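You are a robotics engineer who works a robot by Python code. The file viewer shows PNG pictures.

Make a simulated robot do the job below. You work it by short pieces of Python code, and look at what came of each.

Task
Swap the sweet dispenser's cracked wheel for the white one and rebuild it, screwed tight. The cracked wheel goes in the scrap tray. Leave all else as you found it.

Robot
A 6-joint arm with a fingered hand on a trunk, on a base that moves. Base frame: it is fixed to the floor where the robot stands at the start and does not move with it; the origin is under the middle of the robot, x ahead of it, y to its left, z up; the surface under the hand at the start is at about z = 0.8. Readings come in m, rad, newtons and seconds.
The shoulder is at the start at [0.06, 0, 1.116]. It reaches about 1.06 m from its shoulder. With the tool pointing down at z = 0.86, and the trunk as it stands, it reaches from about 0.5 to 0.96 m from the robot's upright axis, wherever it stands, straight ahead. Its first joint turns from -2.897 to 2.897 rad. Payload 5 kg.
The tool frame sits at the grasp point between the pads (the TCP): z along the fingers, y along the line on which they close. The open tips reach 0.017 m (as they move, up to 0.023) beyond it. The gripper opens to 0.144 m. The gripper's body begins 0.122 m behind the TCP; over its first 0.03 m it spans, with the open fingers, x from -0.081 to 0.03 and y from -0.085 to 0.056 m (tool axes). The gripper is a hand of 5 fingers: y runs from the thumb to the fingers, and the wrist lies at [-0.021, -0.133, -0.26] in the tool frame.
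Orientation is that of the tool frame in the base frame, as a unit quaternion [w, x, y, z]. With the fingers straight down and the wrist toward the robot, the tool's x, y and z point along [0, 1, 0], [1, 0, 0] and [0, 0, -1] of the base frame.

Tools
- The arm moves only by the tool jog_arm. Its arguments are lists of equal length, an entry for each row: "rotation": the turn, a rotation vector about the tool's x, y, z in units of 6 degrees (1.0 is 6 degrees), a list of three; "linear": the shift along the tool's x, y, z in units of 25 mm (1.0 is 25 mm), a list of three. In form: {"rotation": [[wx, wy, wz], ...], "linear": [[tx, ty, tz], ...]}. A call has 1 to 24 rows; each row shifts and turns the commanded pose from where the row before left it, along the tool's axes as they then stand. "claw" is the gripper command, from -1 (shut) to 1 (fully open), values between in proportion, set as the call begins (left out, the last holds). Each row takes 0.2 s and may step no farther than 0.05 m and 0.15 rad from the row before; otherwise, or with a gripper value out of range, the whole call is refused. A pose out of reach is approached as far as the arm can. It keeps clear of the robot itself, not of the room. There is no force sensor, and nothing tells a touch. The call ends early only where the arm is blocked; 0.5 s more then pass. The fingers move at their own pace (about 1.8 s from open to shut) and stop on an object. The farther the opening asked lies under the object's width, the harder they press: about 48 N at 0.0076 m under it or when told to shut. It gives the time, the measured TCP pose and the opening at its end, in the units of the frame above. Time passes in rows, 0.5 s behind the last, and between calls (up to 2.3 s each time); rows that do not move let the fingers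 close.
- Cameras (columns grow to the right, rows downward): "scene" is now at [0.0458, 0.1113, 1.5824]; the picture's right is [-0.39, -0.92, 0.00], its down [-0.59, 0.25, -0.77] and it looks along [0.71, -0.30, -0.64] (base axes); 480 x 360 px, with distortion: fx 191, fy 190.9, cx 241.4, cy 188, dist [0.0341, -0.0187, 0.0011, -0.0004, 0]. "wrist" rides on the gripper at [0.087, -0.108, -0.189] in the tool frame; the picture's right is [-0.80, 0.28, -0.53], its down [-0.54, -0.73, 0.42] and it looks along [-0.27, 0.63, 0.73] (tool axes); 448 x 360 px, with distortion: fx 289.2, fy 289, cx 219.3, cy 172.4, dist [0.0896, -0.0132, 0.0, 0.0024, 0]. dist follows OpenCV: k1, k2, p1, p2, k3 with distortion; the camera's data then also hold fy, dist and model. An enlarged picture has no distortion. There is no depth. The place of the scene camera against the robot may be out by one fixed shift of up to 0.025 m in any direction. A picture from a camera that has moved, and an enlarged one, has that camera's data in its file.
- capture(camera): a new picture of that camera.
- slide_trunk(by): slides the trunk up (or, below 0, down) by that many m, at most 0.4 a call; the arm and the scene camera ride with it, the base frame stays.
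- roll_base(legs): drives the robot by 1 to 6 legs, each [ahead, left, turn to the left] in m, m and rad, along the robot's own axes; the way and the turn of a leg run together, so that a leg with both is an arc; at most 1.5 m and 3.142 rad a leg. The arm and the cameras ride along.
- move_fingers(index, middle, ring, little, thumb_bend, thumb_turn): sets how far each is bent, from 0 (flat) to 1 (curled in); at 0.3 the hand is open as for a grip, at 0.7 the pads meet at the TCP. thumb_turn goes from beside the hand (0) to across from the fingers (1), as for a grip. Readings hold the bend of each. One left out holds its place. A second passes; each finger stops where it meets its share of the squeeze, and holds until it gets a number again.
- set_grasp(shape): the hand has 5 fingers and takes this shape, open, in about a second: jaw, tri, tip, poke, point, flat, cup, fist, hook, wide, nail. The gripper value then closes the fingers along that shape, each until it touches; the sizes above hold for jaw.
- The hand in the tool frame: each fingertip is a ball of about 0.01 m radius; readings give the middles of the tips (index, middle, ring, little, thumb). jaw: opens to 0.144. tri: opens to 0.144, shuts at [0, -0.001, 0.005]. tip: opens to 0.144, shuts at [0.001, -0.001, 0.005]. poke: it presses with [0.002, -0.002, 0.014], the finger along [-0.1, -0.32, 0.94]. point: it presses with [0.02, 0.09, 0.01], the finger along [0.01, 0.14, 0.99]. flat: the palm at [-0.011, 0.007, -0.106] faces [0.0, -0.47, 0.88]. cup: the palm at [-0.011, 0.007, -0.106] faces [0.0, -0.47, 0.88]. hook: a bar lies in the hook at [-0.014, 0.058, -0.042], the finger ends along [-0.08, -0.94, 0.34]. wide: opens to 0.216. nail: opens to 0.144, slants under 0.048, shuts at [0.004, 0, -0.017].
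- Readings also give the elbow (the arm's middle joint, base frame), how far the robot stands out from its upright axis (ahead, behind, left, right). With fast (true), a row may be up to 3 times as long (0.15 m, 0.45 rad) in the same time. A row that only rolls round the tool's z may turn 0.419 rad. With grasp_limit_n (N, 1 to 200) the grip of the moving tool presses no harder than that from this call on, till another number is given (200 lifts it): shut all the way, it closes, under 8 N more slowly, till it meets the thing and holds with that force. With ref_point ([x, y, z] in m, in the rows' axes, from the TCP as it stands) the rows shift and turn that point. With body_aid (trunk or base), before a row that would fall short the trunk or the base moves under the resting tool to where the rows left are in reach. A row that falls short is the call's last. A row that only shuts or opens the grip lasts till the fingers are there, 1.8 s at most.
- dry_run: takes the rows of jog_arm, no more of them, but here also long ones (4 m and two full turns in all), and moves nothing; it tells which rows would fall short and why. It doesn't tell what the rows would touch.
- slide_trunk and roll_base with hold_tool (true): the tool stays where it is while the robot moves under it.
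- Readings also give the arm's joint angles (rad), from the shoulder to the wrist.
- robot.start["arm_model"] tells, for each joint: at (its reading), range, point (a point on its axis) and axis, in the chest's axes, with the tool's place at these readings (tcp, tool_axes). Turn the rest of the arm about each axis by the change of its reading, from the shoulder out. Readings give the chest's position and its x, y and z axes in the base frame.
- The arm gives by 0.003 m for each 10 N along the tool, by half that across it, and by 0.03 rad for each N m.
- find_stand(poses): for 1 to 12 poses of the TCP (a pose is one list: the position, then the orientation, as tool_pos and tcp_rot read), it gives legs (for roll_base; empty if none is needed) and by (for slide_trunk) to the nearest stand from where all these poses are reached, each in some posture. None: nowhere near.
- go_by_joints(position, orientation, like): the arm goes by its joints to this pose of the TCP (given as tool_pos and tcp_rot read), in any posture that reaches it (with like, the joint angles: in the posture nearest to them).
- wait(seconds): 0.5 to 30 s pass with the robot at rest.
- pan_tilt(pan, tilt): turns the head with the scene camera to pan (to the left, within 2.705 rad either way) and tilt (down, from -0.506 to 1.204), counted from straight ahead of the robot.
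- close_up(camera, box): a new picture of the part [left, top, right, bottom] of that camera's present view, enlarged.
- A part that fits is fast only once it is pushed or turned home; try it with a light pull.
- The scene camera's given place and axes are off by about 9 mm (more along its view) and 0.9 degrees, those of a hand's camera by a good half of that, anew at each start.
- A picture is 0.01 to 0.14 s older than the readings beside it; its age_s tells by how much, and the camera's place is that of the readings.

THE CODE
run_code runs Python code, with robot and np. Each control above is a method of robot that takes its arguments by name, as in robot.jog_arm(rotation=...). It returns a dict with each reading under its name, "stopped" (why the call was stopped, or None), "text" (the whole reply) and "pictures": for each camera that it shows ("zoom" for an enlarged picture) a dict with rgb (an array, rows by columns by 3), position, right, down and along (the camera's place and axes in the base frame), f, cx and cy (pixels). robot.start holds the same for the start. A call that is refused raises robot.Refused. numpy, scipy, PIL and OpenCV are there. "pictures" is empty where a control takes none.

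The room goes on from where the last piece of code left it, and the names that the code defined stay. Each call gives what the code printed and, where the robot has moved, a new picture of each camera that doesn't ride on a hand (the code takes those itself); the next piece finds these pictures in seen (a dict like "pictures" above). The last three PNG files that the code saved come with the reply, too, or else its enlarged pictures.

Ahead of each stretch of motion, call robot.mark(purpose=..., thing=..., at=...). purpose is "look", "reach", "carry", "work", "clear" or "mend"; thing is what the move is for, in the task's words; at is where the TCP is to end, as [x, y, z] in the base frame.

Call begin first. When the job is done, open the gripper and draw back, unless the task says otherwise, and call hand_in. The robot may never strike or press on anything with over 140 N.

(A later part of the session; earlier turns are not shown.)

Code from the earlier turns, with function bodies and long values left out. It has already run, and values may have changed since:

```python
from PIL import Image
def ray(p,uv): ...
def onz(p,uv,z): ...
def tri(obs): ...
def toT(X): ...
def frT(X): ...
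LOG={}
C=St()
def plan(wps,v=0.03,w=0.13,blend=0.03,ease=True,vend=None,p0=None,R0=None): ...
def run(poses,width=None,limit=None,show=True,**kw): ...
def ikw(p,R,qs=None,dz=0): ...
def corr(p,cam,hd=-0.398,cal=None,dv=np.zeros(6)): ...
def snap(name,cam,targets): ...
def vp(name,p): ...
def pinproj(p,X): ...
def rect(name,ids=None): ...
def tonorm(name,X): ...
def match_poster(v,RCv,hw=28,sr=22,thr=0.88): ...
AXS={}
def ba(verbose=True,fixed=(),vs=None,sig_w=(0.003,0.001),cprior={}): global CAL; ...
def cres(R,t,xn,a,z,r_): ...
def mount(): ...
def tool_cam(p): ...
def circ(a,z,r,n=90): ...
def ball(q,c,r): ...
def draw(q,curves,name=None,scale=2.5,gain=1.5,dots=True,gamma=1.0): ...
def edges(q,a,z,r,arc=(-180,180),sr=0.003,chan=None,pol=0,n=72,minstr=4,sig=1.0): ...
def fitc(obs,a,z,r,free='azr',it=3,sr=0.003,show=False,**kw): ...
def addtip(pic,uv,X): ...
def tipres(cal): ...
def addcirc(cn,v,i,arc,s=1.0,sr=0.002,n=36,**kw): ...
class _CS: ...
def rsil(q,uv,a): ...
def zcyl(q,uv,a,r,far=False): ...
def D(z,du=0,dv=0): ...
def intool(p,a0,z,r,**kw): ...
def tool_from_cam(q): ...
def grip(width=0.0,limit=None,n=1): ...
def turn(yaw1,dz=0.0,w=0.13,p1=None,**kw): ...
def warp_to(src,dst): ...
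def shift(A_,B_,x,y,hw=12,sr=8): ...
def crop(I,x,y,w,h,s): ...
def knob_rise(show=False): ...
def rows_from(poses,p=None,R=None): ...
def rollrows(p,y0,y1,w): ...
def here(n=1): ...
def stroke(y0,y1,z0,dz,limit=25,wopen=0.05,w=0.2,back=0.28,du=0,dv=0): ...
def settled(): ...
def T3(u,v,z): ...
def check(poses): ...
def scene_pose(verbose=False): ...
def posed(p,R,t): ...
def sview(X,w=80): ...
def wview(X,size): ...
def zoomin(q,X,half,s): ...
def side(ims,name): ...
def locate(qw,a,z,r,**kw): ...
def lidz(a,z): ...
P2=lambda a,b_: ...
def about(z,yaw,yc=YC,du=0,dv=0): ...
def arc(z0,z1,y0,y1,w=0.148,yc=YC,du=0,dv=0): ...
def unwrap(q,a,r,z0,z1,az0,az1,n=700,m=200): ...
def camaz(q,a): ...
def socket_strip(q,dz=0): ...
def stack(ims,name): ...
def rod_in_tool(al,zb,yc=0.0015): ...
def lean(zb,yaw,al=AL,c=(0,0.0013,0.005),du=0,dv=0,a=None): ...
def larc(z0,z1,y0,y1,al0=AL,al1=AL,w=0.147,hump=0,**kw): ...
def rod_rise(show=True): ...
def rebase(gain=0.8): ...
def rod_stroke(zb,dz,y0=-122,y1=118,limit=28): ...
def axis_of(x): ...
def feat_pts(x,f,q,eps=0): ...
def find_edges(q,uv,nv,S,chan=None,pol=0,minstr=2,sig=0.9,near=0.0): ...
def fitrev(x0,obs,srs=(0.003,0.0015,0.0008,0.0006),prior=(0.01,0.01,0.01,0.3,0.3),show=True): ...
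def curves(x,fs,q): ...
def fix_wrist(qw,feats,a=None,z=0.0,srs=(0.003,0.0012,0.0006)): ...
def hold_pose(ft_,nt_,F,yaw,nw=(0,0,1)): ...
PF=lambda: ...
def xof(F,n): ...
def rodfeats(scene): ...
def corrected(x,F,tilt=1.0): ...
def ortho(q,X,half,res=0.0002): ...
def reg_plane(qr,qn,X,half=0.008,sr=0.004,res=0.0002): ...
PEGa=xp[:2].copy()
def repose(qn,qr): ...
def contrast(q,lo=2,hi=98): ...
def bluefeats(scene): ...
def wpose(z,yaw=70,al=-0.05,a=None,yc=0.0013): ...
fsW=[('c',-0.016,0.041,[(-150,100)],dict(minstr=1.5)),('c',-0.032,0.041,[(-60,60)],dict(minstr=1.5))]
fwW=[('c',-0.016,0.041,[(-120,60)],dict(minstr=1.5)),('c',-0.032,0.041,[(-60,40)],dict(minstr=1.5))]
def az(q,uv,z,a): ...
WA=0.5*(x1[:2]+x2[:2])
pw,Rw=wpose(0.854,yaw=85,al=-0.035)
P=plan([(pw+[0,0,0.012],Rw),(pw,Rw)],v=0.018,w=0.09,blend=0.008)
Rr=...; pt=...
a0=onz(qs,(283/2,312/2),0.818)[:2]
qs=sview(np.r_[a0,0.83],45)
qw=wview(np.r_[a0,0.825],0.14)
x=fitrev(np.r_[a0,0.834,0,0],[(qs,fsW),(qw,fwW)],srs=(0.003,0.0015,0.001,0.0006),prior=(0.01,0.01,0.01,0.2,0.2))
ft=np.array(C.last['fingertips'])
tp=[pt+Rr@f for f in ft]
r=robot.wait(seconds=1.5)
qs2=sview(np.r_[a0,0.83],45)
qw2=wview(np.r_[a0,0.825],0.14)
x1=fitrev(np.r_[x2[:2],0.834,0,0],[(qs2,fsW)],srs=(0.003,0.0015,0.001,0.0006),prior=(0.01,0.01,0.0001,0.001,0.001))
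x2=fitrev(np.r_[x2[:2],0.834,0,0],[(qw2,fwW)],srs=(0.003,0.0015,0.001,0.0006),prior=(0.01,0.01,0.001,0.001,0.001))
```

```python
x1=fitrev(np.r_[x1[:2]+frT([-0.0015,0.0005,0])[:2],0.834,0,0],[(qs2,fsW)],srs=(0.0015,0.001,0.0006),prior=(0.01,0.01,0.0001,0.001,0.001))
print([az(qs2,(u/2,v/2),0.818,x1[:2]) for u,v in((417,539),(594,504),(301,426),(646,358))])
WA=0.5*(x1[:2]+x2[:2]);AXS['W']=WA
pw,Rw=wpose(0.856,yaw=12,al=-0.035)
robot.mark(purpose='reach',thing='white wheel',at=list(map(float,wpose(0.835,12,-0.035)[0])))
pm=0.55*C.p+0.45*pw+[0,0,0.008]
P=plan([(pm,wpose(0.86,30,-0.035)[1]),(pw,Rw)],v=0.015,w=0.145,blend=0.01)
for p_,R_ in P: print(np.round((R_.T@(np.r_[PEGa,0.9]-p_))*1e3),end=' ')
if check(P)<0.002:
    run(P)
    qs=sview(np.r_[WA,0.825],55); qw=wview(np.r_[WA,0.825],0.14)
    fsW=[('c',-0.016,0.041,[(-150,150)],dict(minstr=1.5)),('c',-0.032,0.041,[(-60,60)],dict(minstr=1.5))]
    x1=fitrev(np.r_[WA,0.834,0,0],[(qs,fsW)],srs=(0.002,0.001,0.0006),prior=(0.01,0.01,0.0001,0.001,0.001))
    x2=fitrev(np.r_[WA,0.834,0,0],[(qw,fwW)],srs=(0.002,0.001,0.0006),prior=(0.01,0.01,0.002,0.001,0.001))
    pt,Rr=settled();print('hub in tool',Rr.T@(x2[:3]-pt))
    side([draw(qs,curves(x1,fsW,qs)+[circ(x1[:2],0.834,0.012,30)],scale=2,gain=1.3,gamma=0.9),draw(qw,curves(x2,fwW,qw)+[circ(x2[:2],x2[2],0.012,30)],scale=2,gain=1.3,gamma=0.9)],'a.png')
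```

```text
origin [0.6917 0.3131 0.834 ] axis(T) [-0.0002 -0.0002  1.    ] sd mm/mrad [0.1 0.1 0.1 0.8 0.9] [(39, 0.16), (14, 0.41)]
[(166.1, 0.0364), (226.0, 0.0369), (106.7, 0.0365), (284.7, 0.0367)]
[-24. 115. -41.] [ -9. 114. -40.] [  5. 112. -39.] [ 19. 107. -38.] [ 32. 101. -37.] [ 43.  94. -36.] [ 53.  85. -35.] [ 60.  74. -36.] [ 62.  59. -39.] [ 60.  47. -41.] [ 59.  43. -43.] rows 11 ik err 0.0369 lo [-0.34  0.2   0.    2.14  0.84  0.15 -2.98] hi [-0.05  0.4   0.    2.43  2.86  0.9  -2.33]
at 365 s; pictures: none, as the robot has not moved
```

```python
for al in (-0.035,0.1,-0.15):
  qq=C.last['joint angles']
  print('al',al)
  for yw in list(range(80,-61,-10)):
    qq,e=ikw(*wpose(0.835,yw,al),qq);print(yw,np.round(qq,2),round(e,4))
qq=C.last['joint angles']
for yw in list(range(90,200,10)):
    qq,e=ikw(*wpose(0.835,yw,-0.035),qq);print(yw,np.round(qq,2),round(e,4))
L_,W_=rows_from(P);print(robot.dry_run(linear=L_,rotation=W_)['text'])
```

```text
al -0.035
80 [-0.14  0.48  0.    2.09  0.95  0.83 -2.44] 0.0
70 [-0.16  0.43  0.    2.17  1.14  0.7  -2.41] 0.0
60 [-0.18  0.39  0.    2.24  1.38  0.58 -2.4 ] 0.0
50 [-0.22  0.36  0.    2.3   1.66  0.46 -2.45] 0.0
40 [-0.27  0.33  0.    2.35  2.05  0.36 -2.59] 0.0
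30 [-0.34  0.31  0.    2.38  2.58  0.29 -2.88] 0.0
20 [-0.35  0.3   0.    2.39  2.86  0.26 -2.99] 0.0161
10 [-0.32  0.29  0.    2.38  2.86  0.21 -2.85] 0.0445
0 [-0.31  0.29  0.    2.35  2.86  0.11 -2.66] 0.0716
-10 [-0.61  0.34  0.    2.33  1.61 -0.54 -0.66] 0.0
-20 [-0.65  0.37  0.    2.28  1.87 -0.66 -0.67] 0.0
-30 [-0.69  0.4   0.    2.22  2.1  -0.78 -0.64] 0.0
-40 [-0.71  0.45  0.    2.14  2.29 -0.9  -0.59] 0.0
-50 [-0.72  0.49  0.    2.06  2.46 -1.03 -0.52] 0.0
-60 [-0.73  0.54  0.    1.98  2.62 -1.15 -0.44] 0.0
al 0.1
80 [-0.21  0.46  0.    2.05  0.76  0.73 -2.16] 0.0
70 [-0.23  0.43  0.    2.11  0.89  0.61 -2.06] 0.0
60 [-0.25  0.39  0.    2.16  1.02  0.49 -1.96] 0.0
50 [-0.27  0.37  0.    2.21  1.17  0.36 -1.86] 0.0
40 [-0.31  0.34  0.    2.25  1.33  0.23 -1.78] 0.0
30 [-0.35  0.33  0.    2.28  1.55  0.1  -1.75] 0.0
20 [-0.4   0.32  0.    2.29  1.19 -0.04 -1.12] 0.0
10 [-0.45  0.32  0.    2.29  1.64 -0.17 -1.32] 0.0
0 [-0.5   0.32  0.    2.28  1.83 -0.3  -1.25] 0.0
-10 [-0.54  0.34  0.    2.26  1.99 -0.43 -1.15] 0.0
-20 [-0.58  0.36  0.    2.22  2.14 -0.55 -1.05] 0.0
-30 [-0.61  0.39  0.    2.18  2.29 -0.68 -0.95] 0.0
-40 [-0.63  0.42  0.    2.12  2.42 -0.8  -0.84] 0.0
-50 [-0.65  0.45  0.    2.07  2.56 -0.91 -0.73] 0.0
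-60 [-0.65  0.49  0.    2.    2.68 -1.02 -0.62] 0.0
al -0.15
80 [-0.08  0.51  0.    2.11  1.05  0.93 -2.65] 0.0
70 [-0.09  0.45  0.    2.2   1.28  0.82 -2.65] 0.0
60 [-0.13  0.41  0.    2.29  1.55  0.71 -2.69] 0.0
50 [-0.17  0.37  0.    2.36  1.87  0.62 -2.78] 0.0
40 [-0.24  0.34  0.    2.42  2.24  0.55 -2.91] 0.0
30 [-0.3   0.31  0.    2.44  2.57  0.48 -3.  ] 0.0085
20 [-0.32  0.29  0.    2.44  2.78  0.42 -3.  ] 0.0276
10 [-0.31  0.3   0.    2.47  2.86  0.47 -3.  ] 0.0515
0 [-0.27  0.31  0.    2.48  2.86  0.48 -2.91] 0.0834
-10 [-0.25  0.29  0.    2.45  2.86  0.37 -2.73] 0.1148
-20 [-0.72  0.39  0.    2.32  1.74 -0.79 -0.41] 0.0
-30 [-0.76  0.43  0.    2.24  2.   -0.9  -0.43] 0.0
-40 [-0.78  0.48  0.    2.15  2.22 -1.02 -0.41] 0.0
-50 [-0.79  0.54  0.    2.05  2.42 -1.14 -0.37] 0.0
-60 [-0.78  0.59  0.    1.95  2.59 -1.27 -0.31] 0.0
90 [-0.14  0.52  0.    2.01  0.78  0.95 -2.5 ] 0.0
100 [-0.14  0.57  0.    1.92  0.62  1.07 -2.57] 0.0
110 [-0.15  0.62  0.    1.83  0.48  1.2  -2.65] 0.0
120 [-0.17  0.67  0.    1.75  0.35  1.32 -2.74] 0.0
130 [-0.2   0.71  0.    1.67  0.22  1.43 -2.85] 0.0
140 [-0.23  0.75  0.    1.59  0.1   1.54 -2.96] 0.0
150 [-0.28  0.78  0.    1.53 -0.02  1.61 -3.  ] 0.0157
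160 [-0.35  0.78  0.    1.52 -0.12  1.61 -3.  ] 0.042
170 [-0.41  0.77  0.    1.53 -0.2   1.59 -3.  ] 0.0681
180 [-0.48  0.75  0.    1.57 -0.28  1.54 -3.  ] 0.0929
190 [-0.55  0.73  0.    1.63 -0.36  1.48 -3.  ] 0.1155
would fall short: row 9, 10, 11 (row 9: joint 4, 6 at its end (1 is at the shoulder); short by 0.004 m and 0.052 rad; another posture of the arm reaches the last pose; with body_aid the robot looks for a place from which the rows are in reach)
fingertips at the last pose, as now bent (base frame): [[0.787, 0.024, 0.851], [0.782, 0.001, 0.851], [0.738, -0.014, 0.935], [0.732, -0.03, 0.943], [0.729, 0.023, 0.851]]
at 365 s; pictures: scene
```

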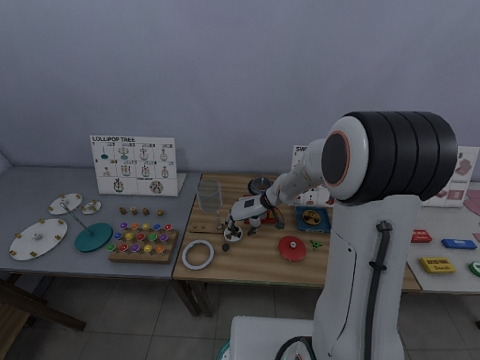

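```python
pt,Rr=settled()
qk=sview(pt+Rr@np.array([0.01,0.045,-0.04]),45); qkw=wview(pt+Rr@np.array([0.01,0.045,-0.04]),0.14)
def tg(pts): return [pt+Rr@np.array(p_) for p_ in pts]
grid=[np.array(tg([(0.023,y_,z_) for z_ in np.arange(-0.1,0.011,0.005)])) for y_ in (0.04,0.05,0.06,0.07)]
side([draw(qk,grid,scale=2,gain=1.6,gamma=0.7),draw(qkw,grid,scale=2,gain=1.6,gamma=0.7)],'a.png')
```

```text
settled err mm [-1.4  0.6 -1.3] mrad [-1.1  4.   1. ]
at 365 s; pictures: a.png
```

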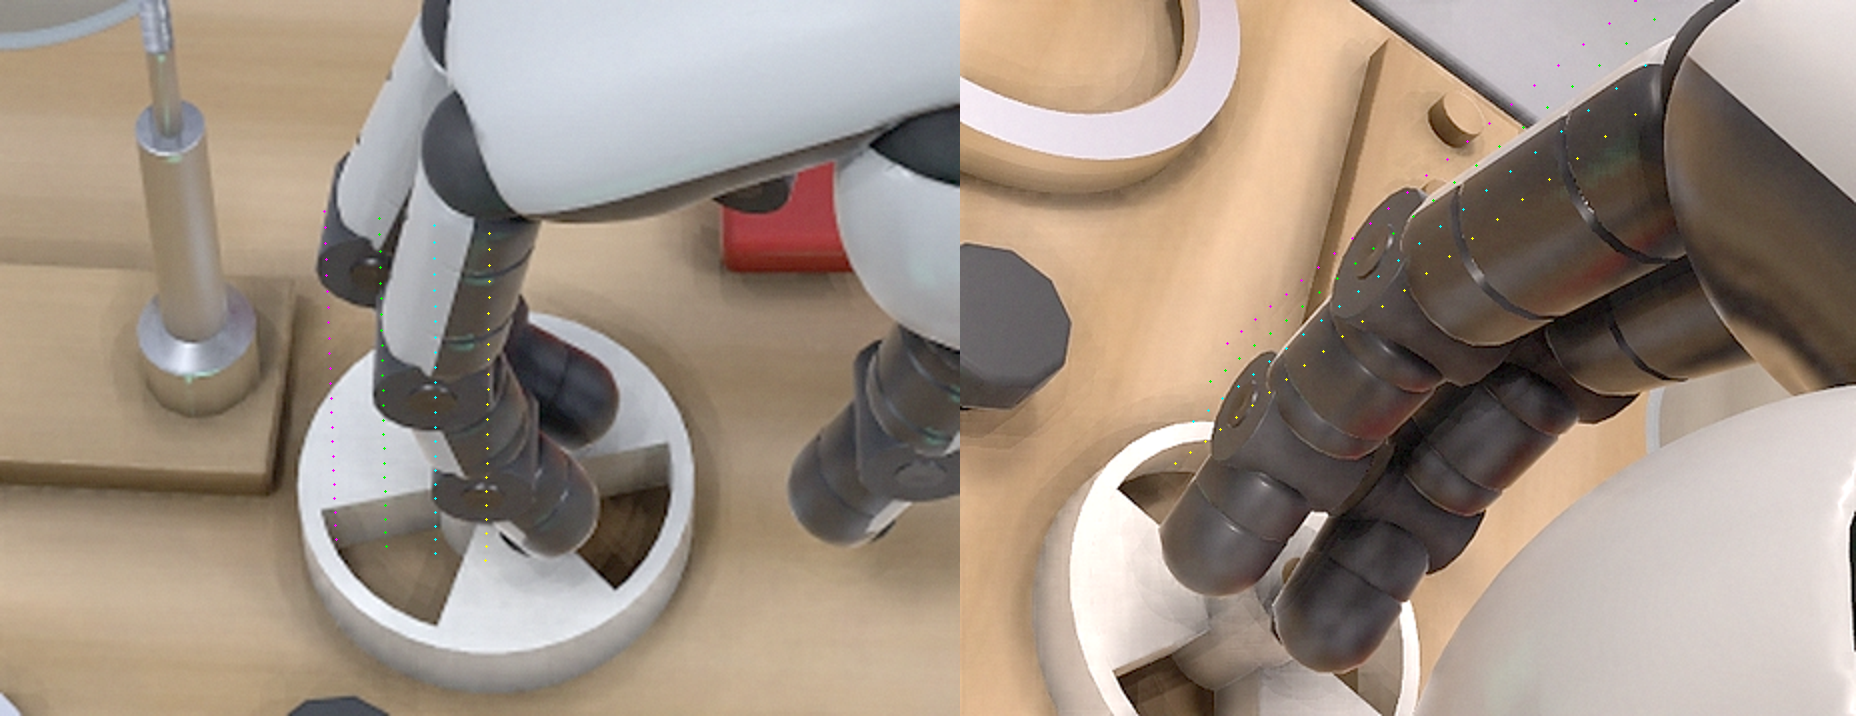

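```python
for nm,us,uw in (('pip',(432,401),(1375-960,251)),('dip',(485,496),(1243-960,402))):
    X_,e_=tri([(qk,np.array(us)/2),(qkw,np.array(uw)/2)]);print(nm,np.round(Rr.T@(X_-pt),4),e_)
# middle pip on assumed height
o_,v_=ray(qk,np.array([372,270])/2)
for zt in (-0.03,-0.035,-0.04):
    s_=(zt-(Rr.T@(o_-pt))[2])/(Rr.T@v_)[2];print('mid pip',np.round(Rr.T@(o_+s_*v_-pt),4))
qr=sview(np.r_[PEGa,0.87],50)
xr=fitrev(np.r_[PEGa,0.811,0,0],[(qr,rodfeats(True))],srs=(0.002,0.001,0.0006),prior=(0.002,0.002,0.0001,0.02,0.02))
for yw in (85,70,60,50,45,40,35):
    p_,R_=wpose(0.835,yw,0.0);print(yw,np.round(R_.T@(xr[:3]+0.06*axis_of(xr)-p_),4))
for al in (0,0.03):
  qq=C.last['joint angles']
  for yw in (80,70,60,50,45,40,35,30):
    qq,e=ikw(*wpose(0.835,yw,al),qq);q2_,e2=ikw(*wpose(0.90,yw,al),qq);print(al,yw,np.round(qq,2),round(e,4),np.round(q2_,2),round(e2,4))
```

```text
pip [ 0.0264  0.0499 -0.0488] [7.028868648538608e-05, 7.028868648524684e-05]
dip [ 0.0242  0.04   -0.0145] [0.00030650219920851893, 0.00030650219920850516]
mid pip [-0.0136  0.069  -0.03  ]
mid pip [-0.0102  0.0683 -0.035 ]
mid pip [-0.0068  0.0676 -0.04  ]
origin [0.7188 0.3785 0.811 ] axis(T) [0.0102 0.0019 0.9999] sd mm/mrad [0.1 0.1 0.1 1.8 1.7] [(14, 0.19), (13, 0.29), (14, 0.41), (10, 0.14), (11, 1.08), (19, 0.19)]
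85 [-0.0215  0.0698 -0.036 ]
70 [-0.003  0.073 -0.036]
60 [ 0.0095  0.0725 -0.036 ]
50 [ 0.0217  0.0697 -0.036 ]
45 [ 0.0276  0.0676 -0.036 ]
40 [ 0.0333  0.0649 -0.036 ]
35 [ 0.0387  0.0618 -0.036 ]
0 80 [-0.16  0.47  0.    2.08  0.91  0.8  -2.37] 0.0 [-0.16  0.33  0.    2.08  0.74  0.88 -2.21] 0.0
0 70 [-0.17  0.43  0.    2.15  1.09  0.67 -2.32] 0.0 [-0.17  0.28  0.    2.15  0.87  0.74 -2.1 ] 0.0
0 60 [-0.2   0.39  0.    2.22  1.3   0.55 -2.3 ] 0.0 [-0.2   0.24  0.    2.22  1.    0.6  -1.98] 0.0
0 50 [-0.24  0.36  0.    2.28  1.57  0.42 -2.32] 0.0 [-0.24  0.19  0.    2.27  1.14  0.45 -1.87] 0.0
0 45 [-0.26  0.34  0.    2.3   1.73  0.37 -2.36] 0.0 [-0.26  0.18  0.    2.3   1.2   0.37 -1.81] 0.0
0 40 [-0.28  0.33  0.    2.32  1.93  0.31 -2.43] 0.0 [-0.28  0.16  0.    2.32  1.27  0.29 -1.74] 0.0
0 35 [-0.31  0.32  0.    2.34  2.18  0.26 -2.56] 0.0 [-0.31  0.15  0.    2.34  1.34  0.21 -1.68] 0.0
0 30 [-0.34  0.31  0.    2.35  2.49  0.22 -2.76] 0.0 [-0.34  0.14  0.    2.35  1.39  0.13 -1.6 ] 0.0
0.03 80 [-0.18  0.47  0.    2.07  0.87  0.77 -2.31] 0.0 [-0.18  0.33  0.    2.07  0.7   0.87 -2.15] 0.0
0.03 70 [-0.19  0.43  0.    2.14  1.03  0.65 -2.24] 0.0 [-0.19  0.28  0.    2.14  0.81  0.73 -2.03] 0.0
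0.03 60 [-0.21  0.39  0.    2.2   1.23  0.52 -2.2 ] 0.0 [-0.21  0.24  0.    2.2   0.92  0.59 -1.89] 0.0
0.03 50 [-0.25  0.36  0.    2.26  1.46  0.4  -2.19] 0.0 [-0.25  0.2   0.    2.25  1.02  0.44 -1.75] 0.0
0.03 45 [-0.27  0.34  0.    2.28  1.61  0.34 -2.22] 0.0 [-0.27  0.18  0.    2.27  1.06  0.36 -1.66] 0.0
0.03 40 [-0.29  0.33  0.    2.3   1.79  0.28 -2.27] 0.0 [-0.29  0.17  0.    2.29  1.09  0.29 -1.56] 0.0
0.03 35 [-0.32  0.32  0.    2.32  2.03  0.22 -2.39] 0.0 [-0.32  0.16  0.    2.31  1.08  0.21 -1.42] 0.0
0.03 30 [-0.35  0.31  0.    2.33  2.36  0.17 -2.6 ] 0.0 [-0.35  0.15  0.    2.32  0.99  0.14 -1.2 ] 0.0
at 365 s; pictures: 674_zoom.png
```

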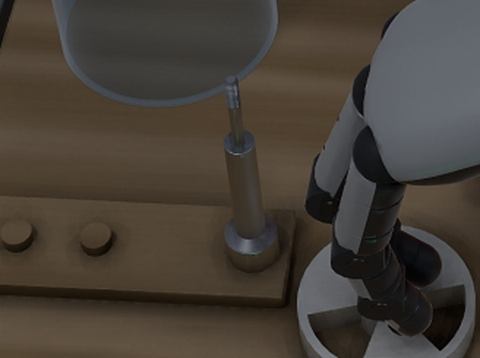

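```python
pw,Rw=wpose(0.856,yaw=33,al=-0.005)
robot.mark(purpose='reach',thing='white wheel',at=list(map(float,wpose(0.835,33,-0.005)[0])))
pm=0.6*C.p+0.4*pw+[0,0,0.008]
P=plan([(pm,wpose(0.86,38,-0.005)[1]),(pw,Rw)],v=0.013,w=0.14,blend=0.008)
for p_,R_ in P: print(np.round((R_.T@(np.r_[PEGa,0.9]-p_))*1e3),end=' ')
L_,W_=rows_from(P);dr=robot.dry_run(linear=L_,rotation=W_)['text'];print(dr[:200])
if check(P)<0.002 and 'fall short' not in dr.replace('no row would fall short',''):
    run(P)
    qs=sview(np.r_[WA,0.835],60); qw=wview(np.r_[WA,0.825],0.15)
    fsW=[('c',-0.016,0.041,[(-150,150)],dict(minstr=1.5)),('c',-0.032,0.041,[(-60,60)],dict(minstr=1.5))]
    x1=fitrev(np.r_[WA,0.834,0,0],[(qs,fsW)],srs=(0.002,0.001,0.0006),prior=(0.01,0.01,0.0001,0.001,0.001))
    x2=fitrev(np.r_[WA,0.834,0,0],[(qw,fwW)],srs=(0.002,0.001,0.0006),prior=(0.01,0.01,0.002,0.001,0.001))
    pt,Rr=settled();print('hub in tool',Rr.T@(x2[:3]-pt))
    side([draw(qs,curves(x1,fsW,qs)+[circ(x1[:2],0.834,0.012,30)],scale=2,gain=1.3,gamma=0.9),draw(qw,curves(x2,fwW,qw)+[circ(x2[:2],x2[2],0.012,30)],scale=2,gain=1.3,gamma=0.9)],'a.png')
```

```text
[-25. 115. -42.] [-10. 114. -41.] [  5. 111. -40.] [ 18. 107. -39.] [ 31. 101. -38.] [ 42.  93. -38.] [ 50.  83. -38.] [ 46.  73. -40.] [ 43.  64. -43.] [ 41.  60. -44.] every row is in reach
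fingertips at the last pose, as now bent (base frame): [[0.783, 0.034, 0.85], [0.787, 0.01, 0.85], [0.753, -0.019, 0.935], [0.754, -0.036, 0.944], [0.728, 0.012, 0.852]]
rows 10 ik err 0.0000 lo [-0.32  0.22  0.    2.14  0.84  0.21 -2.47] hi [-0.05  0.4   0.    2.38  2.11  0.9  -2.23]
t 367.7 cmdT [0.691  0.3115 0.856 ] yaw 33.0 err mm(T) [-0.2 -0.3  1.3] rot mrad(T) [-0.2  5.5 -0.8] w 0.0348 bend [0.6, 0.6, 0.95, 0.96, 0.61, 1.0] q [-0.325, 0.251, 0.0, 2.351, 2.068, 0.204, -2.375] chestz 1.1168
origin [0.6922 0.313  0.834 ] axis(T) [-0.0001  0.0001  1.    ] sd mm/mrad [0.1 0.1 0.1 0.8 0.8] [(35, 0.18), (15, 0.42)]
origin [0.6926 0.3128 0.8327] axis(T) [-0.0003  0.0002  1.    ] sd mm/mrad [0.1 0.1 0.4 0.9 0.8] [(30, 0.1), (15, 0.21)]
settled err mm [-0.5 -0.5 -0.8] mrad [-1.6  8.2 -0.9]
hub in tool [0.0002 0.0029 0.0225]
at 368 s; pictures: scene, a.png
```

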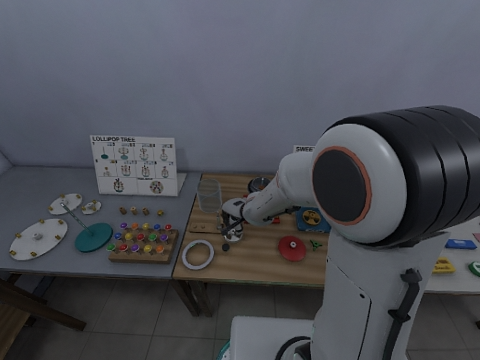

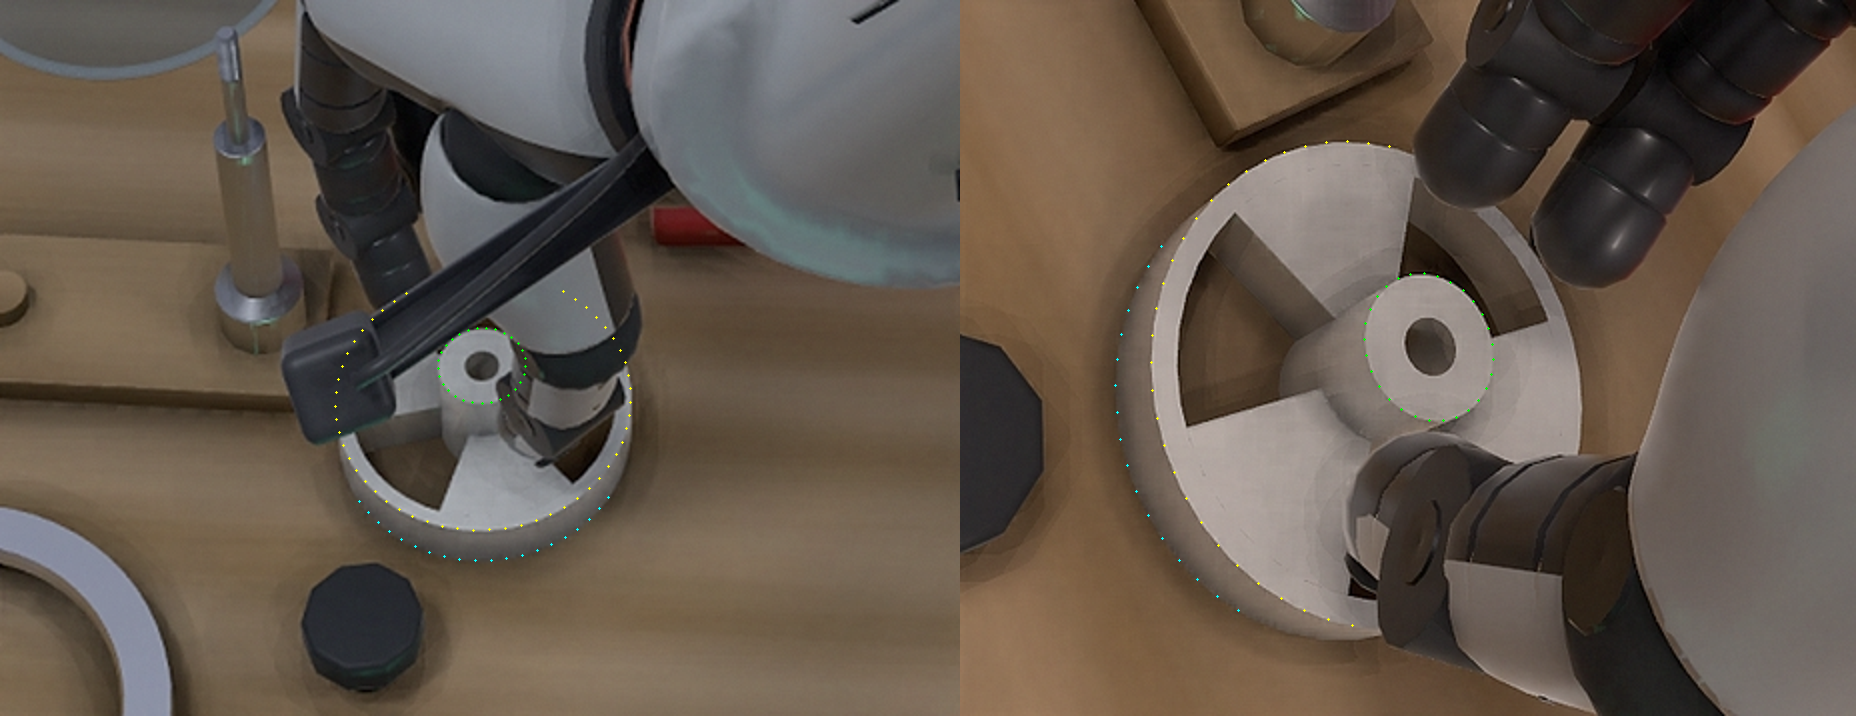

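```python
pg=C.p+C.R@np.array([0.0002,0.001,0])-[0,0,0.0222]
run([(C.p+(pg-C.p)*s,C.R.copy()) for s in (0.35,0.75,0.95,1.0)])
qw=wview(np.r_[WA,0.825],0.15)
x2=fitrev(np.r_[WA,0.834,0,0],[(qw,fwW)],srs=(0.002,0.001,0.0006),prior=(0.01,0.01,0.002,0.001,0.001))
pt,Rr=settled();h_=Rr.T@(x2[:3]-pt);print('hub in tool',h_)
if np.hypot(h_[0],h_[1]-0.0015)<0.002:
    grip(0.012,16)
qs=sview(np.r_[WA,0.845],60); qw=wview(np.r_[WA,0.825],0.15)
x=fitrev(np.r_[WA,0.834,0,0],[(qs,fsW),(qw,fwW)],srs=(0.002,0.001,0.0006))
side([draw(qs,curves(x,fsW,qs),scale=2,gain=1.3,gamma=0.9),draw(qw,curves(x,fwW,qw)+[circ(x[:2],x[2],0.012,30)],scale=2,gain=1.3,gamma=0.9)],'a.png')
print(C.last['fingertips'])
```

```text
t 368.7 cmdT [0.6917 0.3122 0.8338] yaw 33.0 err mm(T) [-1.7  0.9  0.8] rot mrad(T) [-0.2  5.5 -0.8] w 0.0348 bend [0.6, 0.6, 0.95, 0.96, 0.61, 1.0] q [-0.328, 0.314, 0.0, 2.346, 2.295, 0.243, -2.623] chestz 1.1167
origin [0.6936 0.3126 0.833 ] axis(T) [-0.0004  0.0001  1.    ] sd mm/mrad [0.2 0.1 0.4 0.9 0.9] [(27, 0.12), (15, 0.3)]
settled err mm [-0.4 -0.  -0.6] mrad [-1.7  5.9 -0.2]
hub in tool [-0.0009  0.0022  0.0002]
t 370.2 cmdT [0.6917 0.3122 0.8338] yaw 33.0 err mm(T) [-1.6  0.8  1.2] rot mrad(T) [-0.2  5.5 -0.8] w 0.0197 bend [0.66, 0.66, 0.99, 1.0, 0.65, 1.0] q [-0.328, 0.312, 0.0, 2.346, 2.299, 0.243, -2.625] chestz 1.1168
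origin [0.6949 0.314  0.8325] axis(T) [ 0.0175 -0.0051  0.9998] sd mm/mrad [0.2 0.1 0.5 5.  3.8] [(31, 0.54), (16, 0.6), (30, 0.21), (17, 0.26)]
[[0.0116, 0.0173, 0.0048], [-0.0127, 0.0176, 0.0039], [-0.0346, -0.0094, -0.0865], [-0.051, -0.0103, -0.0941], [0.0011, -0.0167, 0.0031]]
at 370 s; pictures: scene, a.png
```

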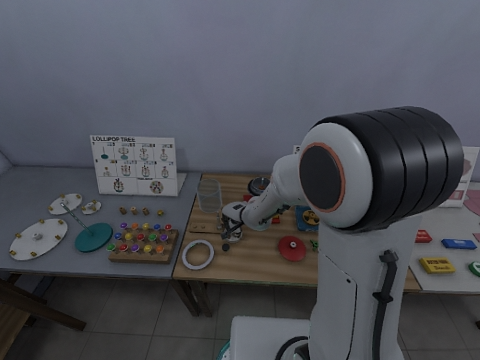

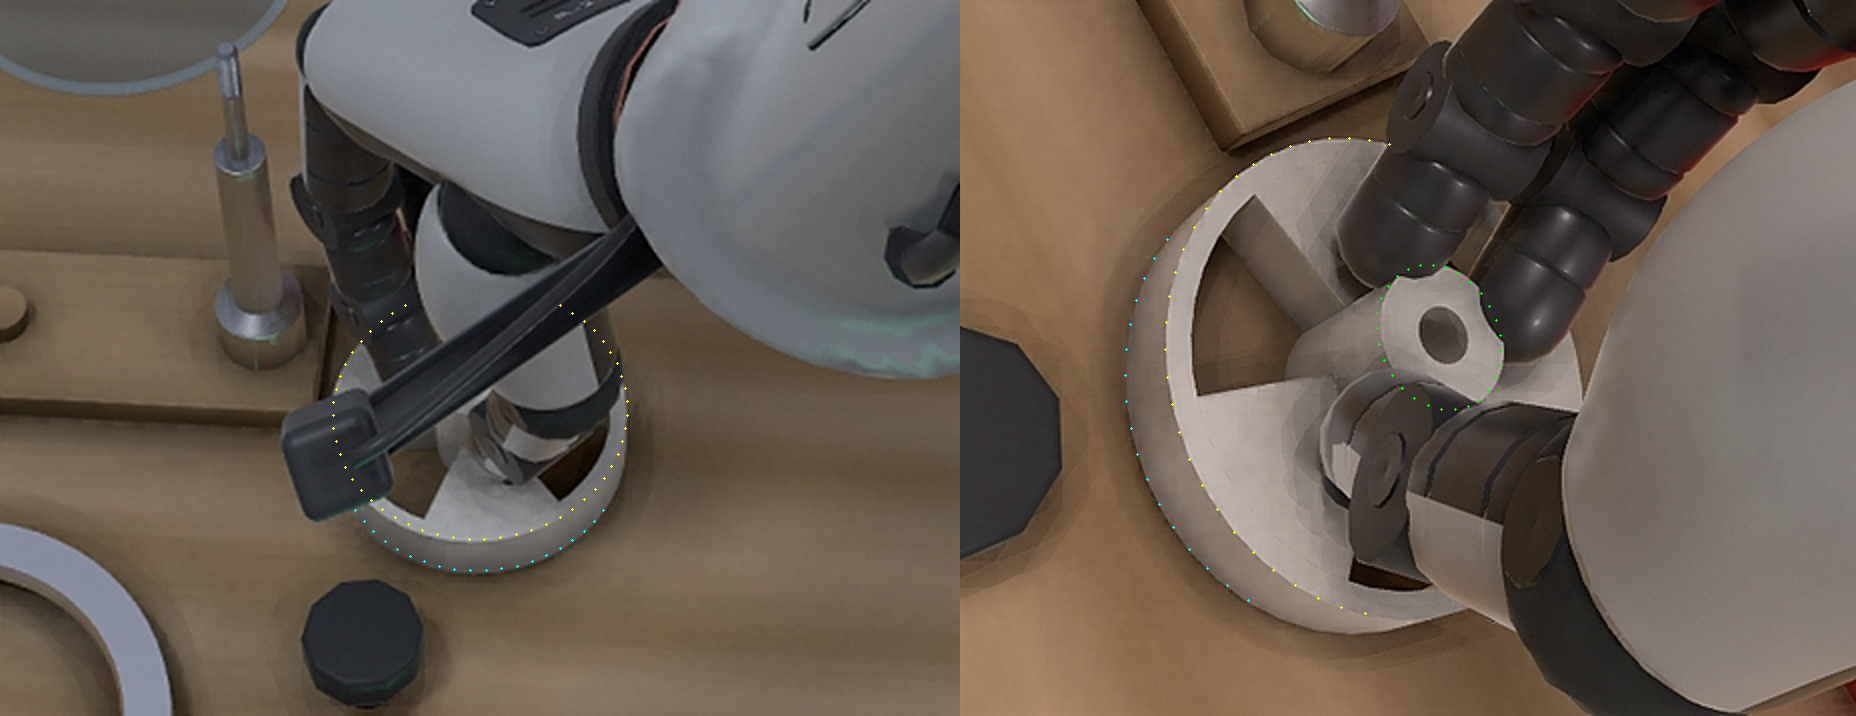

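```python
print([az(qw,((u-960)/2,v/2),0.817,x[:2]) for u,v in((1198,395),(1254,195),(1350,580))])
for yend in (23,30,37):
    pe,Re=wpose(1.031,yend,-0.005,a=AXS['D'])
    P=plan([(T3(0.694,0.298,0.88),wpose(1,36,0)[1]),(T3(0.76,0.245,1.02),wpose(1,38,0)[1]),(pe+[0,0,0.018],Re),(pe,Re)],v=0.026,blend=0.025)
    P=[(C.p+[0,0,0.004],C.R.copy())]+P
    check(P);qq=C.last['joint angles'];QQ=[]
    for p_,R_ in P: qq,e=ikw(p_,R_,qq);QQ.append(qq)
    print(np.round(np.array(QQ)[:,4:].T,2))
```

```text
[(161.0, 0.0366), (102.0, 0.0367), (222.3, 0.0369)]
rows 17 ik err 0.0000 lo [-0.32  0.08  0.    1.74  0.28  0.24 -2.62] hi [-0.03  0.31  0.    2.35  2.29  0.64 -0.85]
[[ 2.29  2.15  1.75  1.39  1.13  0.93  0.79  0.68  0.59  0.53  0.48  0.44  0.39  0.34  0.29  0.28  0.3 ]
 [ 0.25  0.24  0.24  0.26  0.3   0.35  0.42  0.48  0.55  0.61  0.62  0.63  0.63  0.63  0.64  0.63  0.61]
 [-2.62 -2.5  -2.14 -1.83 -1.6  -1.45 -1.35 -1.29 -1.25 -1.24 -1.17 -1.1  -1.03 -0.95 -0.87 -0.85 -0.86]]
rows 17 ik err 0.0000 lo [-0.32  0.08  0.    1.71  0.37  0.24 -2.62] hi [ 0.    0.32  0.    2.35  2.29  0.72 -1.08]
[[ 2.29  2.15  1.75  1.39  1.13  0.93  0.79  0.68  0.59  0.53  0.49  0.46  0.43  0.4   0.37  0.37  0.39]
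 [ 0.25  0.24  0.24  0.26  0.3   0.35  0.42  0.48  0.55  0.61  0.64  0.66  0.68  0.7   0.72  0.71  0.69]
 [-2.62 -2.5  -2.14 -1.83 -1.6  -1.45 -1.35 -1.29 -1.25 -1.24 -1.21 -1.18 -1.15 -1.12 -1.08 -1.08 -1.09]]
rows 17 ik err 0.0000 lo [-0.32  0.08  0.    1.67  0.41  0.24 -2.62] hi [ 0.02  0.35  0.    2.35  2.29  0.81 -1.24]
[[ 2.29  2.15  1.75  1.39  1.13  0.93  0.79  0.68  0.59  0.53  0.5   0.48  0.46  0.43  0.41  0.42  0.43]
 [ 0.25  0.24  0.24  0.26  0.3   0.35  0.42  0.48  0.55  0.61  0.66  0.69  0.73  0.77  0.81  0.81  0.79]
 [-2.62 -2.5  -2.14 -1.83 -1.6  -1.45 -1.35 -1.29 -1.25 -1.24 -1.24 -1.25 -1.26 -1.26 -1.26 -1.28 -1.29]]
at 370 s; pictures: none, as the robot has not moved
```

```python
pe,Re=wpose(1.029,23,-0.005,a=AXS['D'])
robot.mark(purpose='carry',thing='white wheel',at=list(map(float,wpose(0.961,23,0,a=AXS['D'])[0])))
P=plan([(T3(0.694,0.298,0.88),wpose(1,38,0)[1]),(T3(0.76,0.245,1.02),wpose(1,38,0)[1]),(pe+[0,0,0.018],Re),(pe,Re)],v=0.023,blend=0.025,p0=C.p+[0,0,0.004],R0=C.R)
P=[(C.p+[0,0,0.004],C.R.copy())]+P
run(P)
scene_pose()
qs=sview(D(0.985),60); qw=wview(D(0.985),0.19)
fsW=[('c',-0.016,0.041,[(-110,110)],dict(minstr=1.5)),('c',-0.032,0.041,[(-70,70)],dict(minstr=1.5))]
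fwW=[('c',-0.016,0.041,[(-120,50)],dict(minstr=1.5)),('c',-0.032,0.041,[(-60,40)],dict(minstr=1.5)),('c',0,0.0047,[(-180,180)],dict(minstr=1.5,step=20))]
x=fitrev(np.r_[C.p+C.R@np.array([0,0.0025,0.001]),0,0],[(qs,fsW),(qw,fwW)],srs=(0.003,0.0015,0.001,0.0006))
side([draw(qs,curves(x,fsW,qs)+[circ(AXS['D'],0.952,0.0458),circ(AXS['D'],0.987,0.003,12)],scale=2,gain=1.3,gamma=0.9),draw(qw,curves(x,fwW,qw)+[circ(AXS['D'],0.952,0.0458),circ(AXS['D'],0.987,0.003,12)],scale=2,gain=1.3,gamma=0.9)],'a.png')
```

```text
t 375.1 cmdT [0.8767 0.1897 1.029 ] yaw 23.0 err mm(T) [ 0.1  0.3 -0.6] rot mrad(T) [1.7 3.1 2.4] w 0.0173 bend [0.66, 0.66, 1.0, 1.0, 0.66, 1.0] q [-0.026, 0.291, 0.0, 1.759, 0.311, 0.606, -0.866] chestz 1.1167
origin [0.8791 0.19   1.0276] axis(T) [ 0.0287 -0.0086  0.9996] sd mm/mrad [0.1 0.1 0.2 3.1 2.9] [(33, 0.27), (24, 0.22), (26, 0.17), (17, 0.16), (18, 0.74)]
at 375 s; pictures: scene, a.png
```

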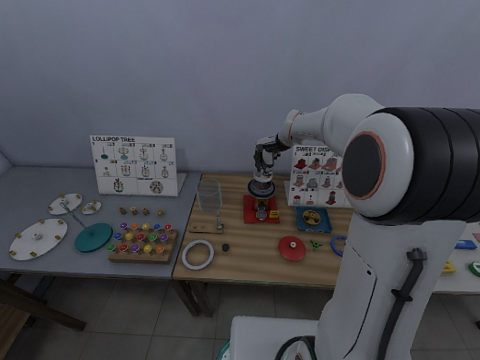

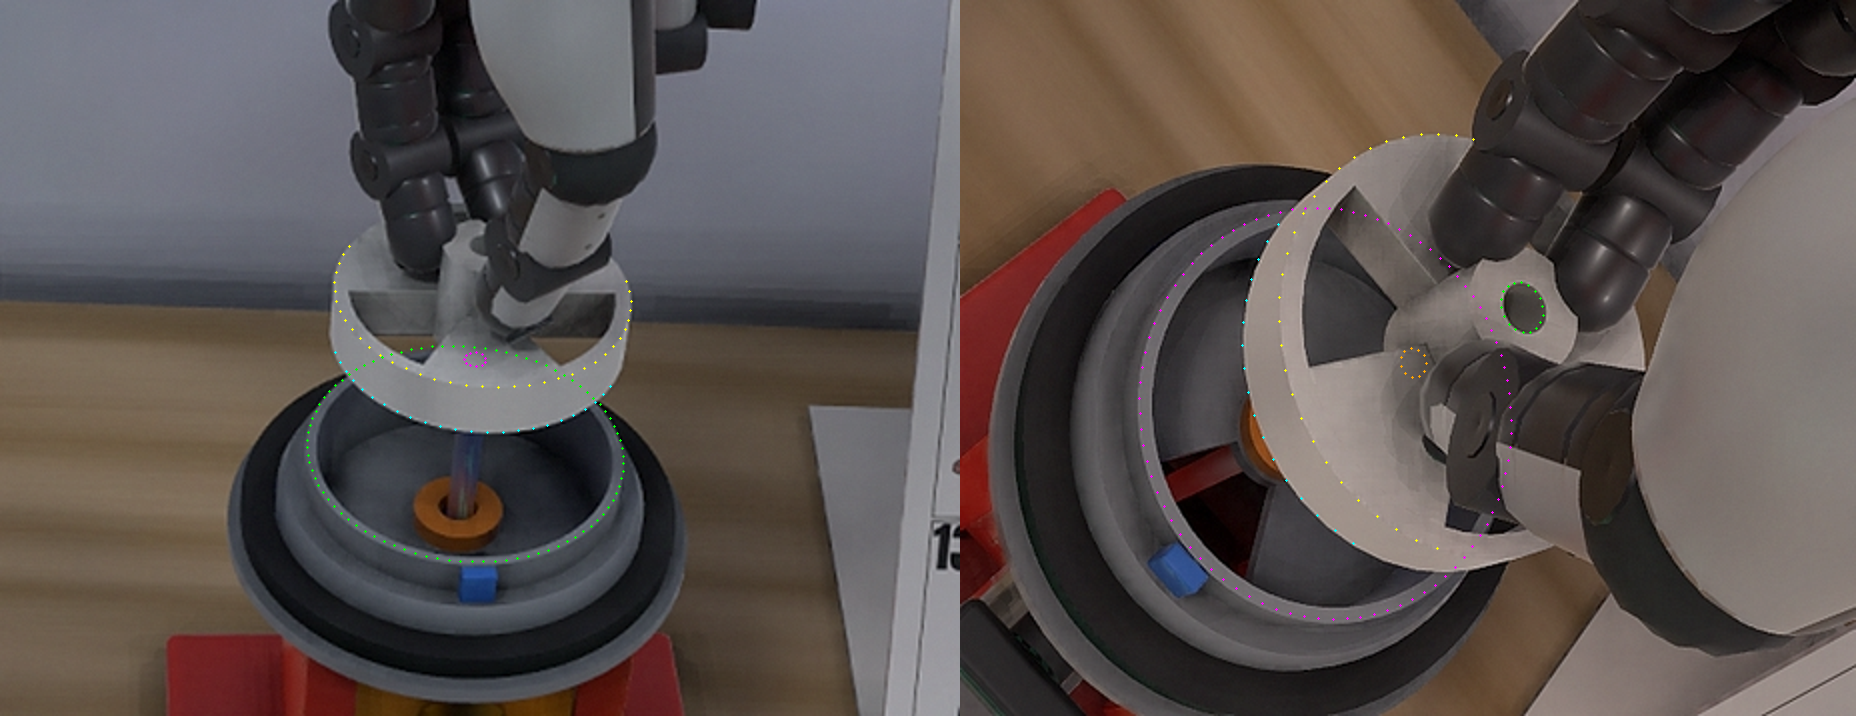

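```python
FH2=[('c',0.952,0.0458,(-100,50),dict(chan=(1,1,1),minstr=2)),('c',0.952,0.043,(-100,50),dict(chan=(1,1,1),pol=1,minstr=3))]
def wheel_meas(zc,size=0.16,name='a.png',FH=FH2):
    qs=sview(D(zc-0.03),52); qw=wview(D(zc-0.03),size)
    qw2=fix_wrist(qw,FH,srs=(0.0014,0.001,0.0006))
    x=fitrev(np.r_[D(zc),0,0],[(qs,fsW),(qw2,fwW)],srs=(0.002,0.0012,0.0006))
    print('top off mm',np.round(toT(x[:3]-D(x[2]))*1e3,2),'bottom off',np.round(toT(x[:3]-0.032*axis_of(x)-D(x[2]-0.032))*1e3,2),'z %.4f'%x[2])
    side([draw(qs,curves(x,fsW,qs)+[circ(AXS['D'],0.952,0.0458),circ(AXS['D'],0.987,0.003,12)],scale=2,gain=1.3,gamma=0.9),draw(qw2,curves(x,fwW,qw2)+[circ(AXS['D'],0.952,0.0458),circ(AXS['D'],0.952,0.043),circ(AXS['D'],0.987,0.003,12)],scale=2,gain=1.3,gamma=0.9)],name)
    return x,qs,qw2
x,qs,qw=wheel_meas(1.0276,name='b.png')
p_,R_=corrected(x,D(1.0215))
run([((C.p+p_)/2,R_),(p_,R_)])
x,qs,qw=wheel_meas(1.0215)
```

```text
wrist shift mm [ 1.  -0.  -1.1]
origin [0.8797 0.19   1.0274] axis(T) [ 0.0324 -0.0063  0.9995] sd mm/mrad [0.1 0.1 0.1 2.8 2.6] [(27, 0.44), (24, 0.22), (25, 0.15), (17, 0.14), (18, 0.33)]
top off mm [ 1.76 -0.24  0.  ] bottom off [ 0.72 -0.04  0.02] z 1.0274
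t 376.0 cmdT [0.8749 0.19   1.023 ] yaw 23.0 err mm(T) [-0.1  0.9 -0.5] rot mrad(T) [-0.2  4.3 -0.5] w 0.0173 bend [0.66, 0.66, 1.0, 1.0, 0.66, 1.0] q [-0.033, 0.278, 0.0, 1.803, 0.356, 0.539, -0.885] chestz 1.1168
wrist shift mm [ 1.4  0.  -0.2]
origin [0.8781 0.1913 1.021 ] axis(T) [-0.0019  0.0038  1.    ] sd mm/mrad [0.1 0.1 0.1 2.6 2.3] [(31, 0.23), (24, 0.15), (29, 0.15), (17, 0.11), (18, 0.4)]
top off mm [0.13 1.07 0.  ] bottom off [0.19 0.95 0.  ] z 1.0210
at 376 s; pictures: scene, b.png, a.png
```

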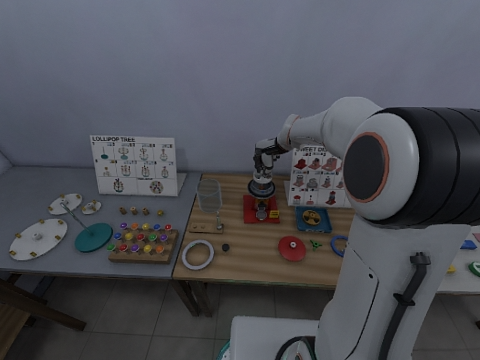

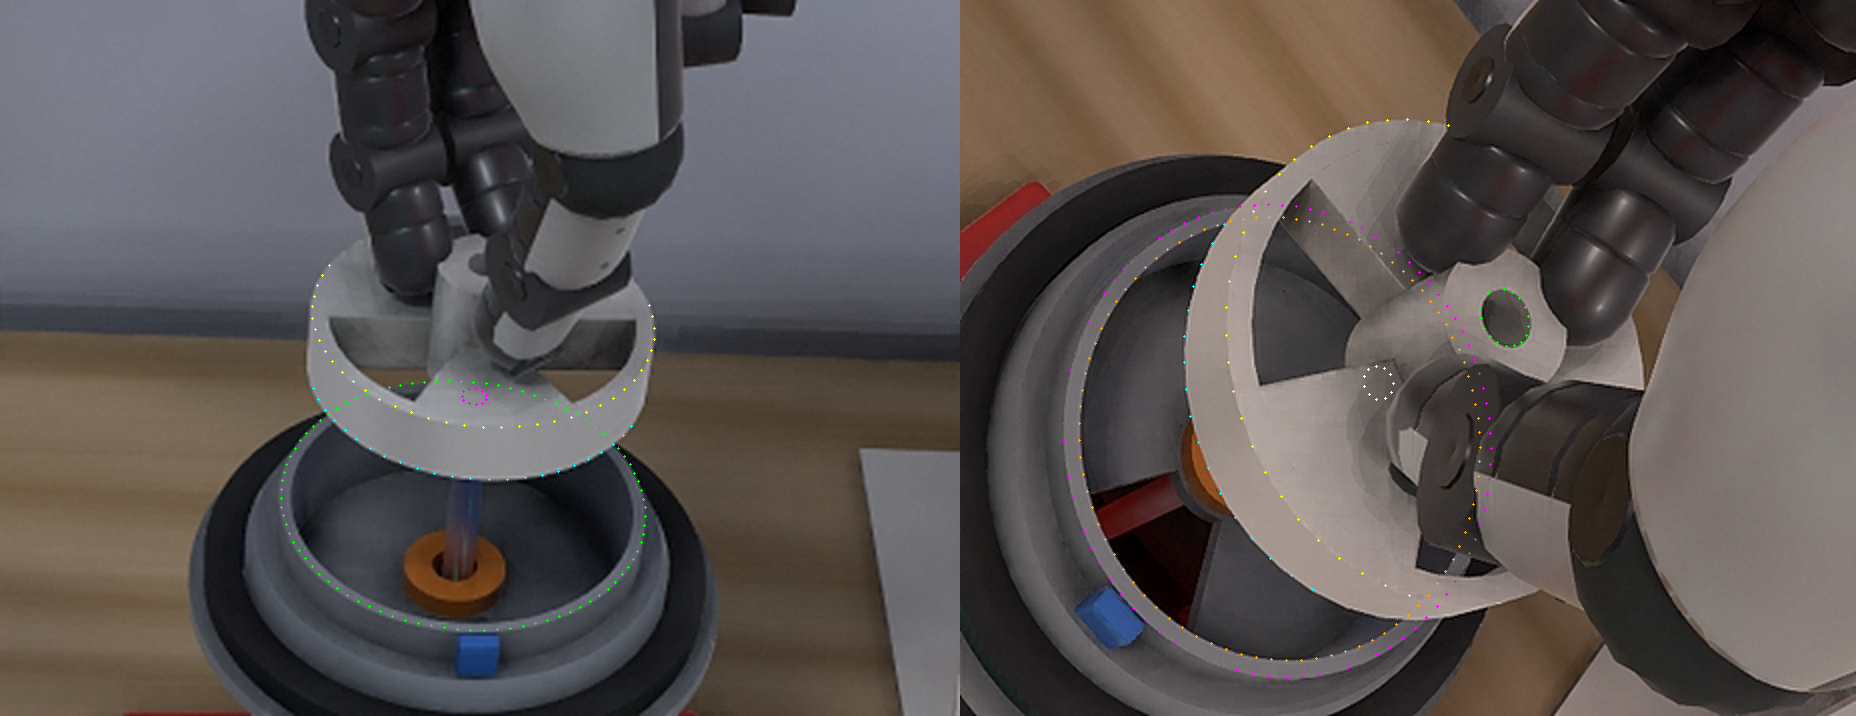

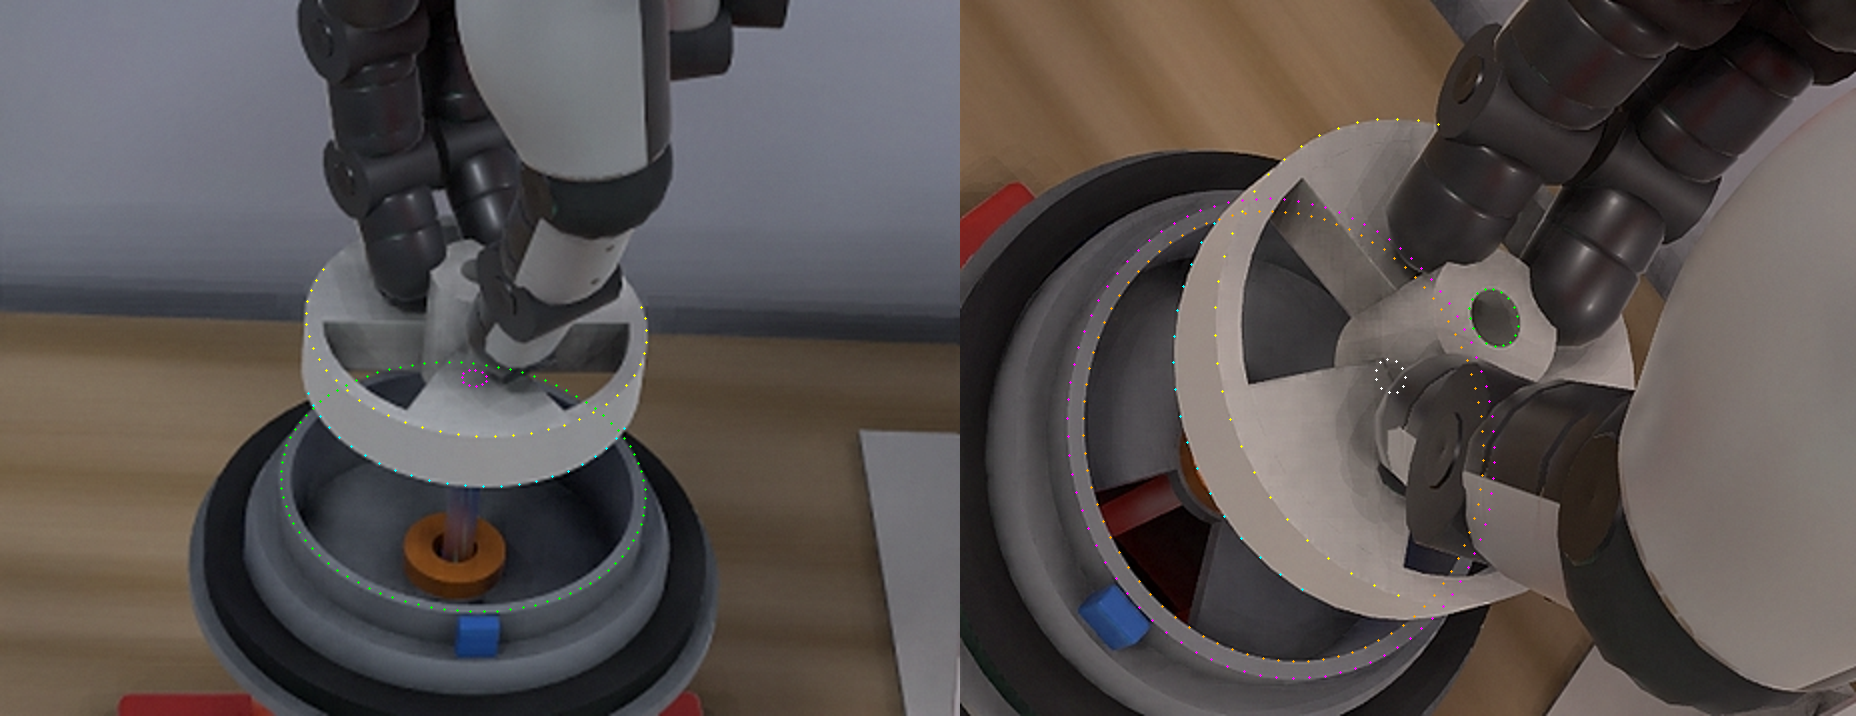

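```python
qe=LOG['a_empty']
xs=fitrev(np.r_[AXS['D'],0,0,0],[(qe,[('s',(0.945,0.984),0.004,1,dict(minstr=1)),('s',(0.945,0.984),0.004,-1,dict(minstr=1))])],srs=(0.001,0.0006),prior=(0.0003,0.002,1e-5,1e-5,1e-5))
xh=fitrev(np.r_[AXS['D'],0,0,0],[(qs,[('c',0.952,0.043,(-110,110),dict(chan=(1,1,1),pol=1,minstr=3))])],srs=(0.001,0.0006),prior=(0.002,0.002,1e-5,1e-5,1e-5))
p1=C.p+frT([-0.0001,-0.0012,0])
run([(p1-[0,0,0.0008],C.R.copy()),(p1-[0,0,0.0035],C.R.copy()),(p1-[0,0,0.0065],C.R.copy())])
x,qs,qw=wheel_meas(1.0145)
```

```text
origin [ 0.8779  0.1903 -0.    ] axis(T) [0. 0. 1.] sd mm/mrad [0.2 0.1 0.  0.  0. ] [(11, 0.32), (13, 0.35)]
origin [ 0.8775  0.1907 -0.    ] axis(T) [-0.  0.  1.] sd mm/mrad [0.1 0.1 0.  0.  0. ] [(37, 0.05)]
t 376.8 cmdT [0.8748 0.1888 1.0165] yaw 23.0 err mm(T) [-1.5  0.8 -1.3] rot mrad(T) [ 2.4  5.4 -0.4] w 0.0173 bend [0.66, 0.66, 1.0, 1.0, 0.66, 1.0] q [-0.031, 0.284, 0.0, 1.81, 0.377, 0.525, -0.901] chestz 1.1167
wrist shift mm [ 0.8 -0.3 -0.3]
origin [0.8779 0.1898 1.0142] axis(T) [-0.0014  0.0026  1.    ] sd mm/mrad [0.1 0.1 0.1 2.8 2.4] [(31, 0.23), (24, 0.2), (25, 0.11), (17, 0.13), (18, 0.48)]
top off mm [ 0.01 -0.44  0.  ] bottom off [ 0.05 -0.52  0.  ] z 1.0142
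at 377 s; pictures: scene, a.png
```

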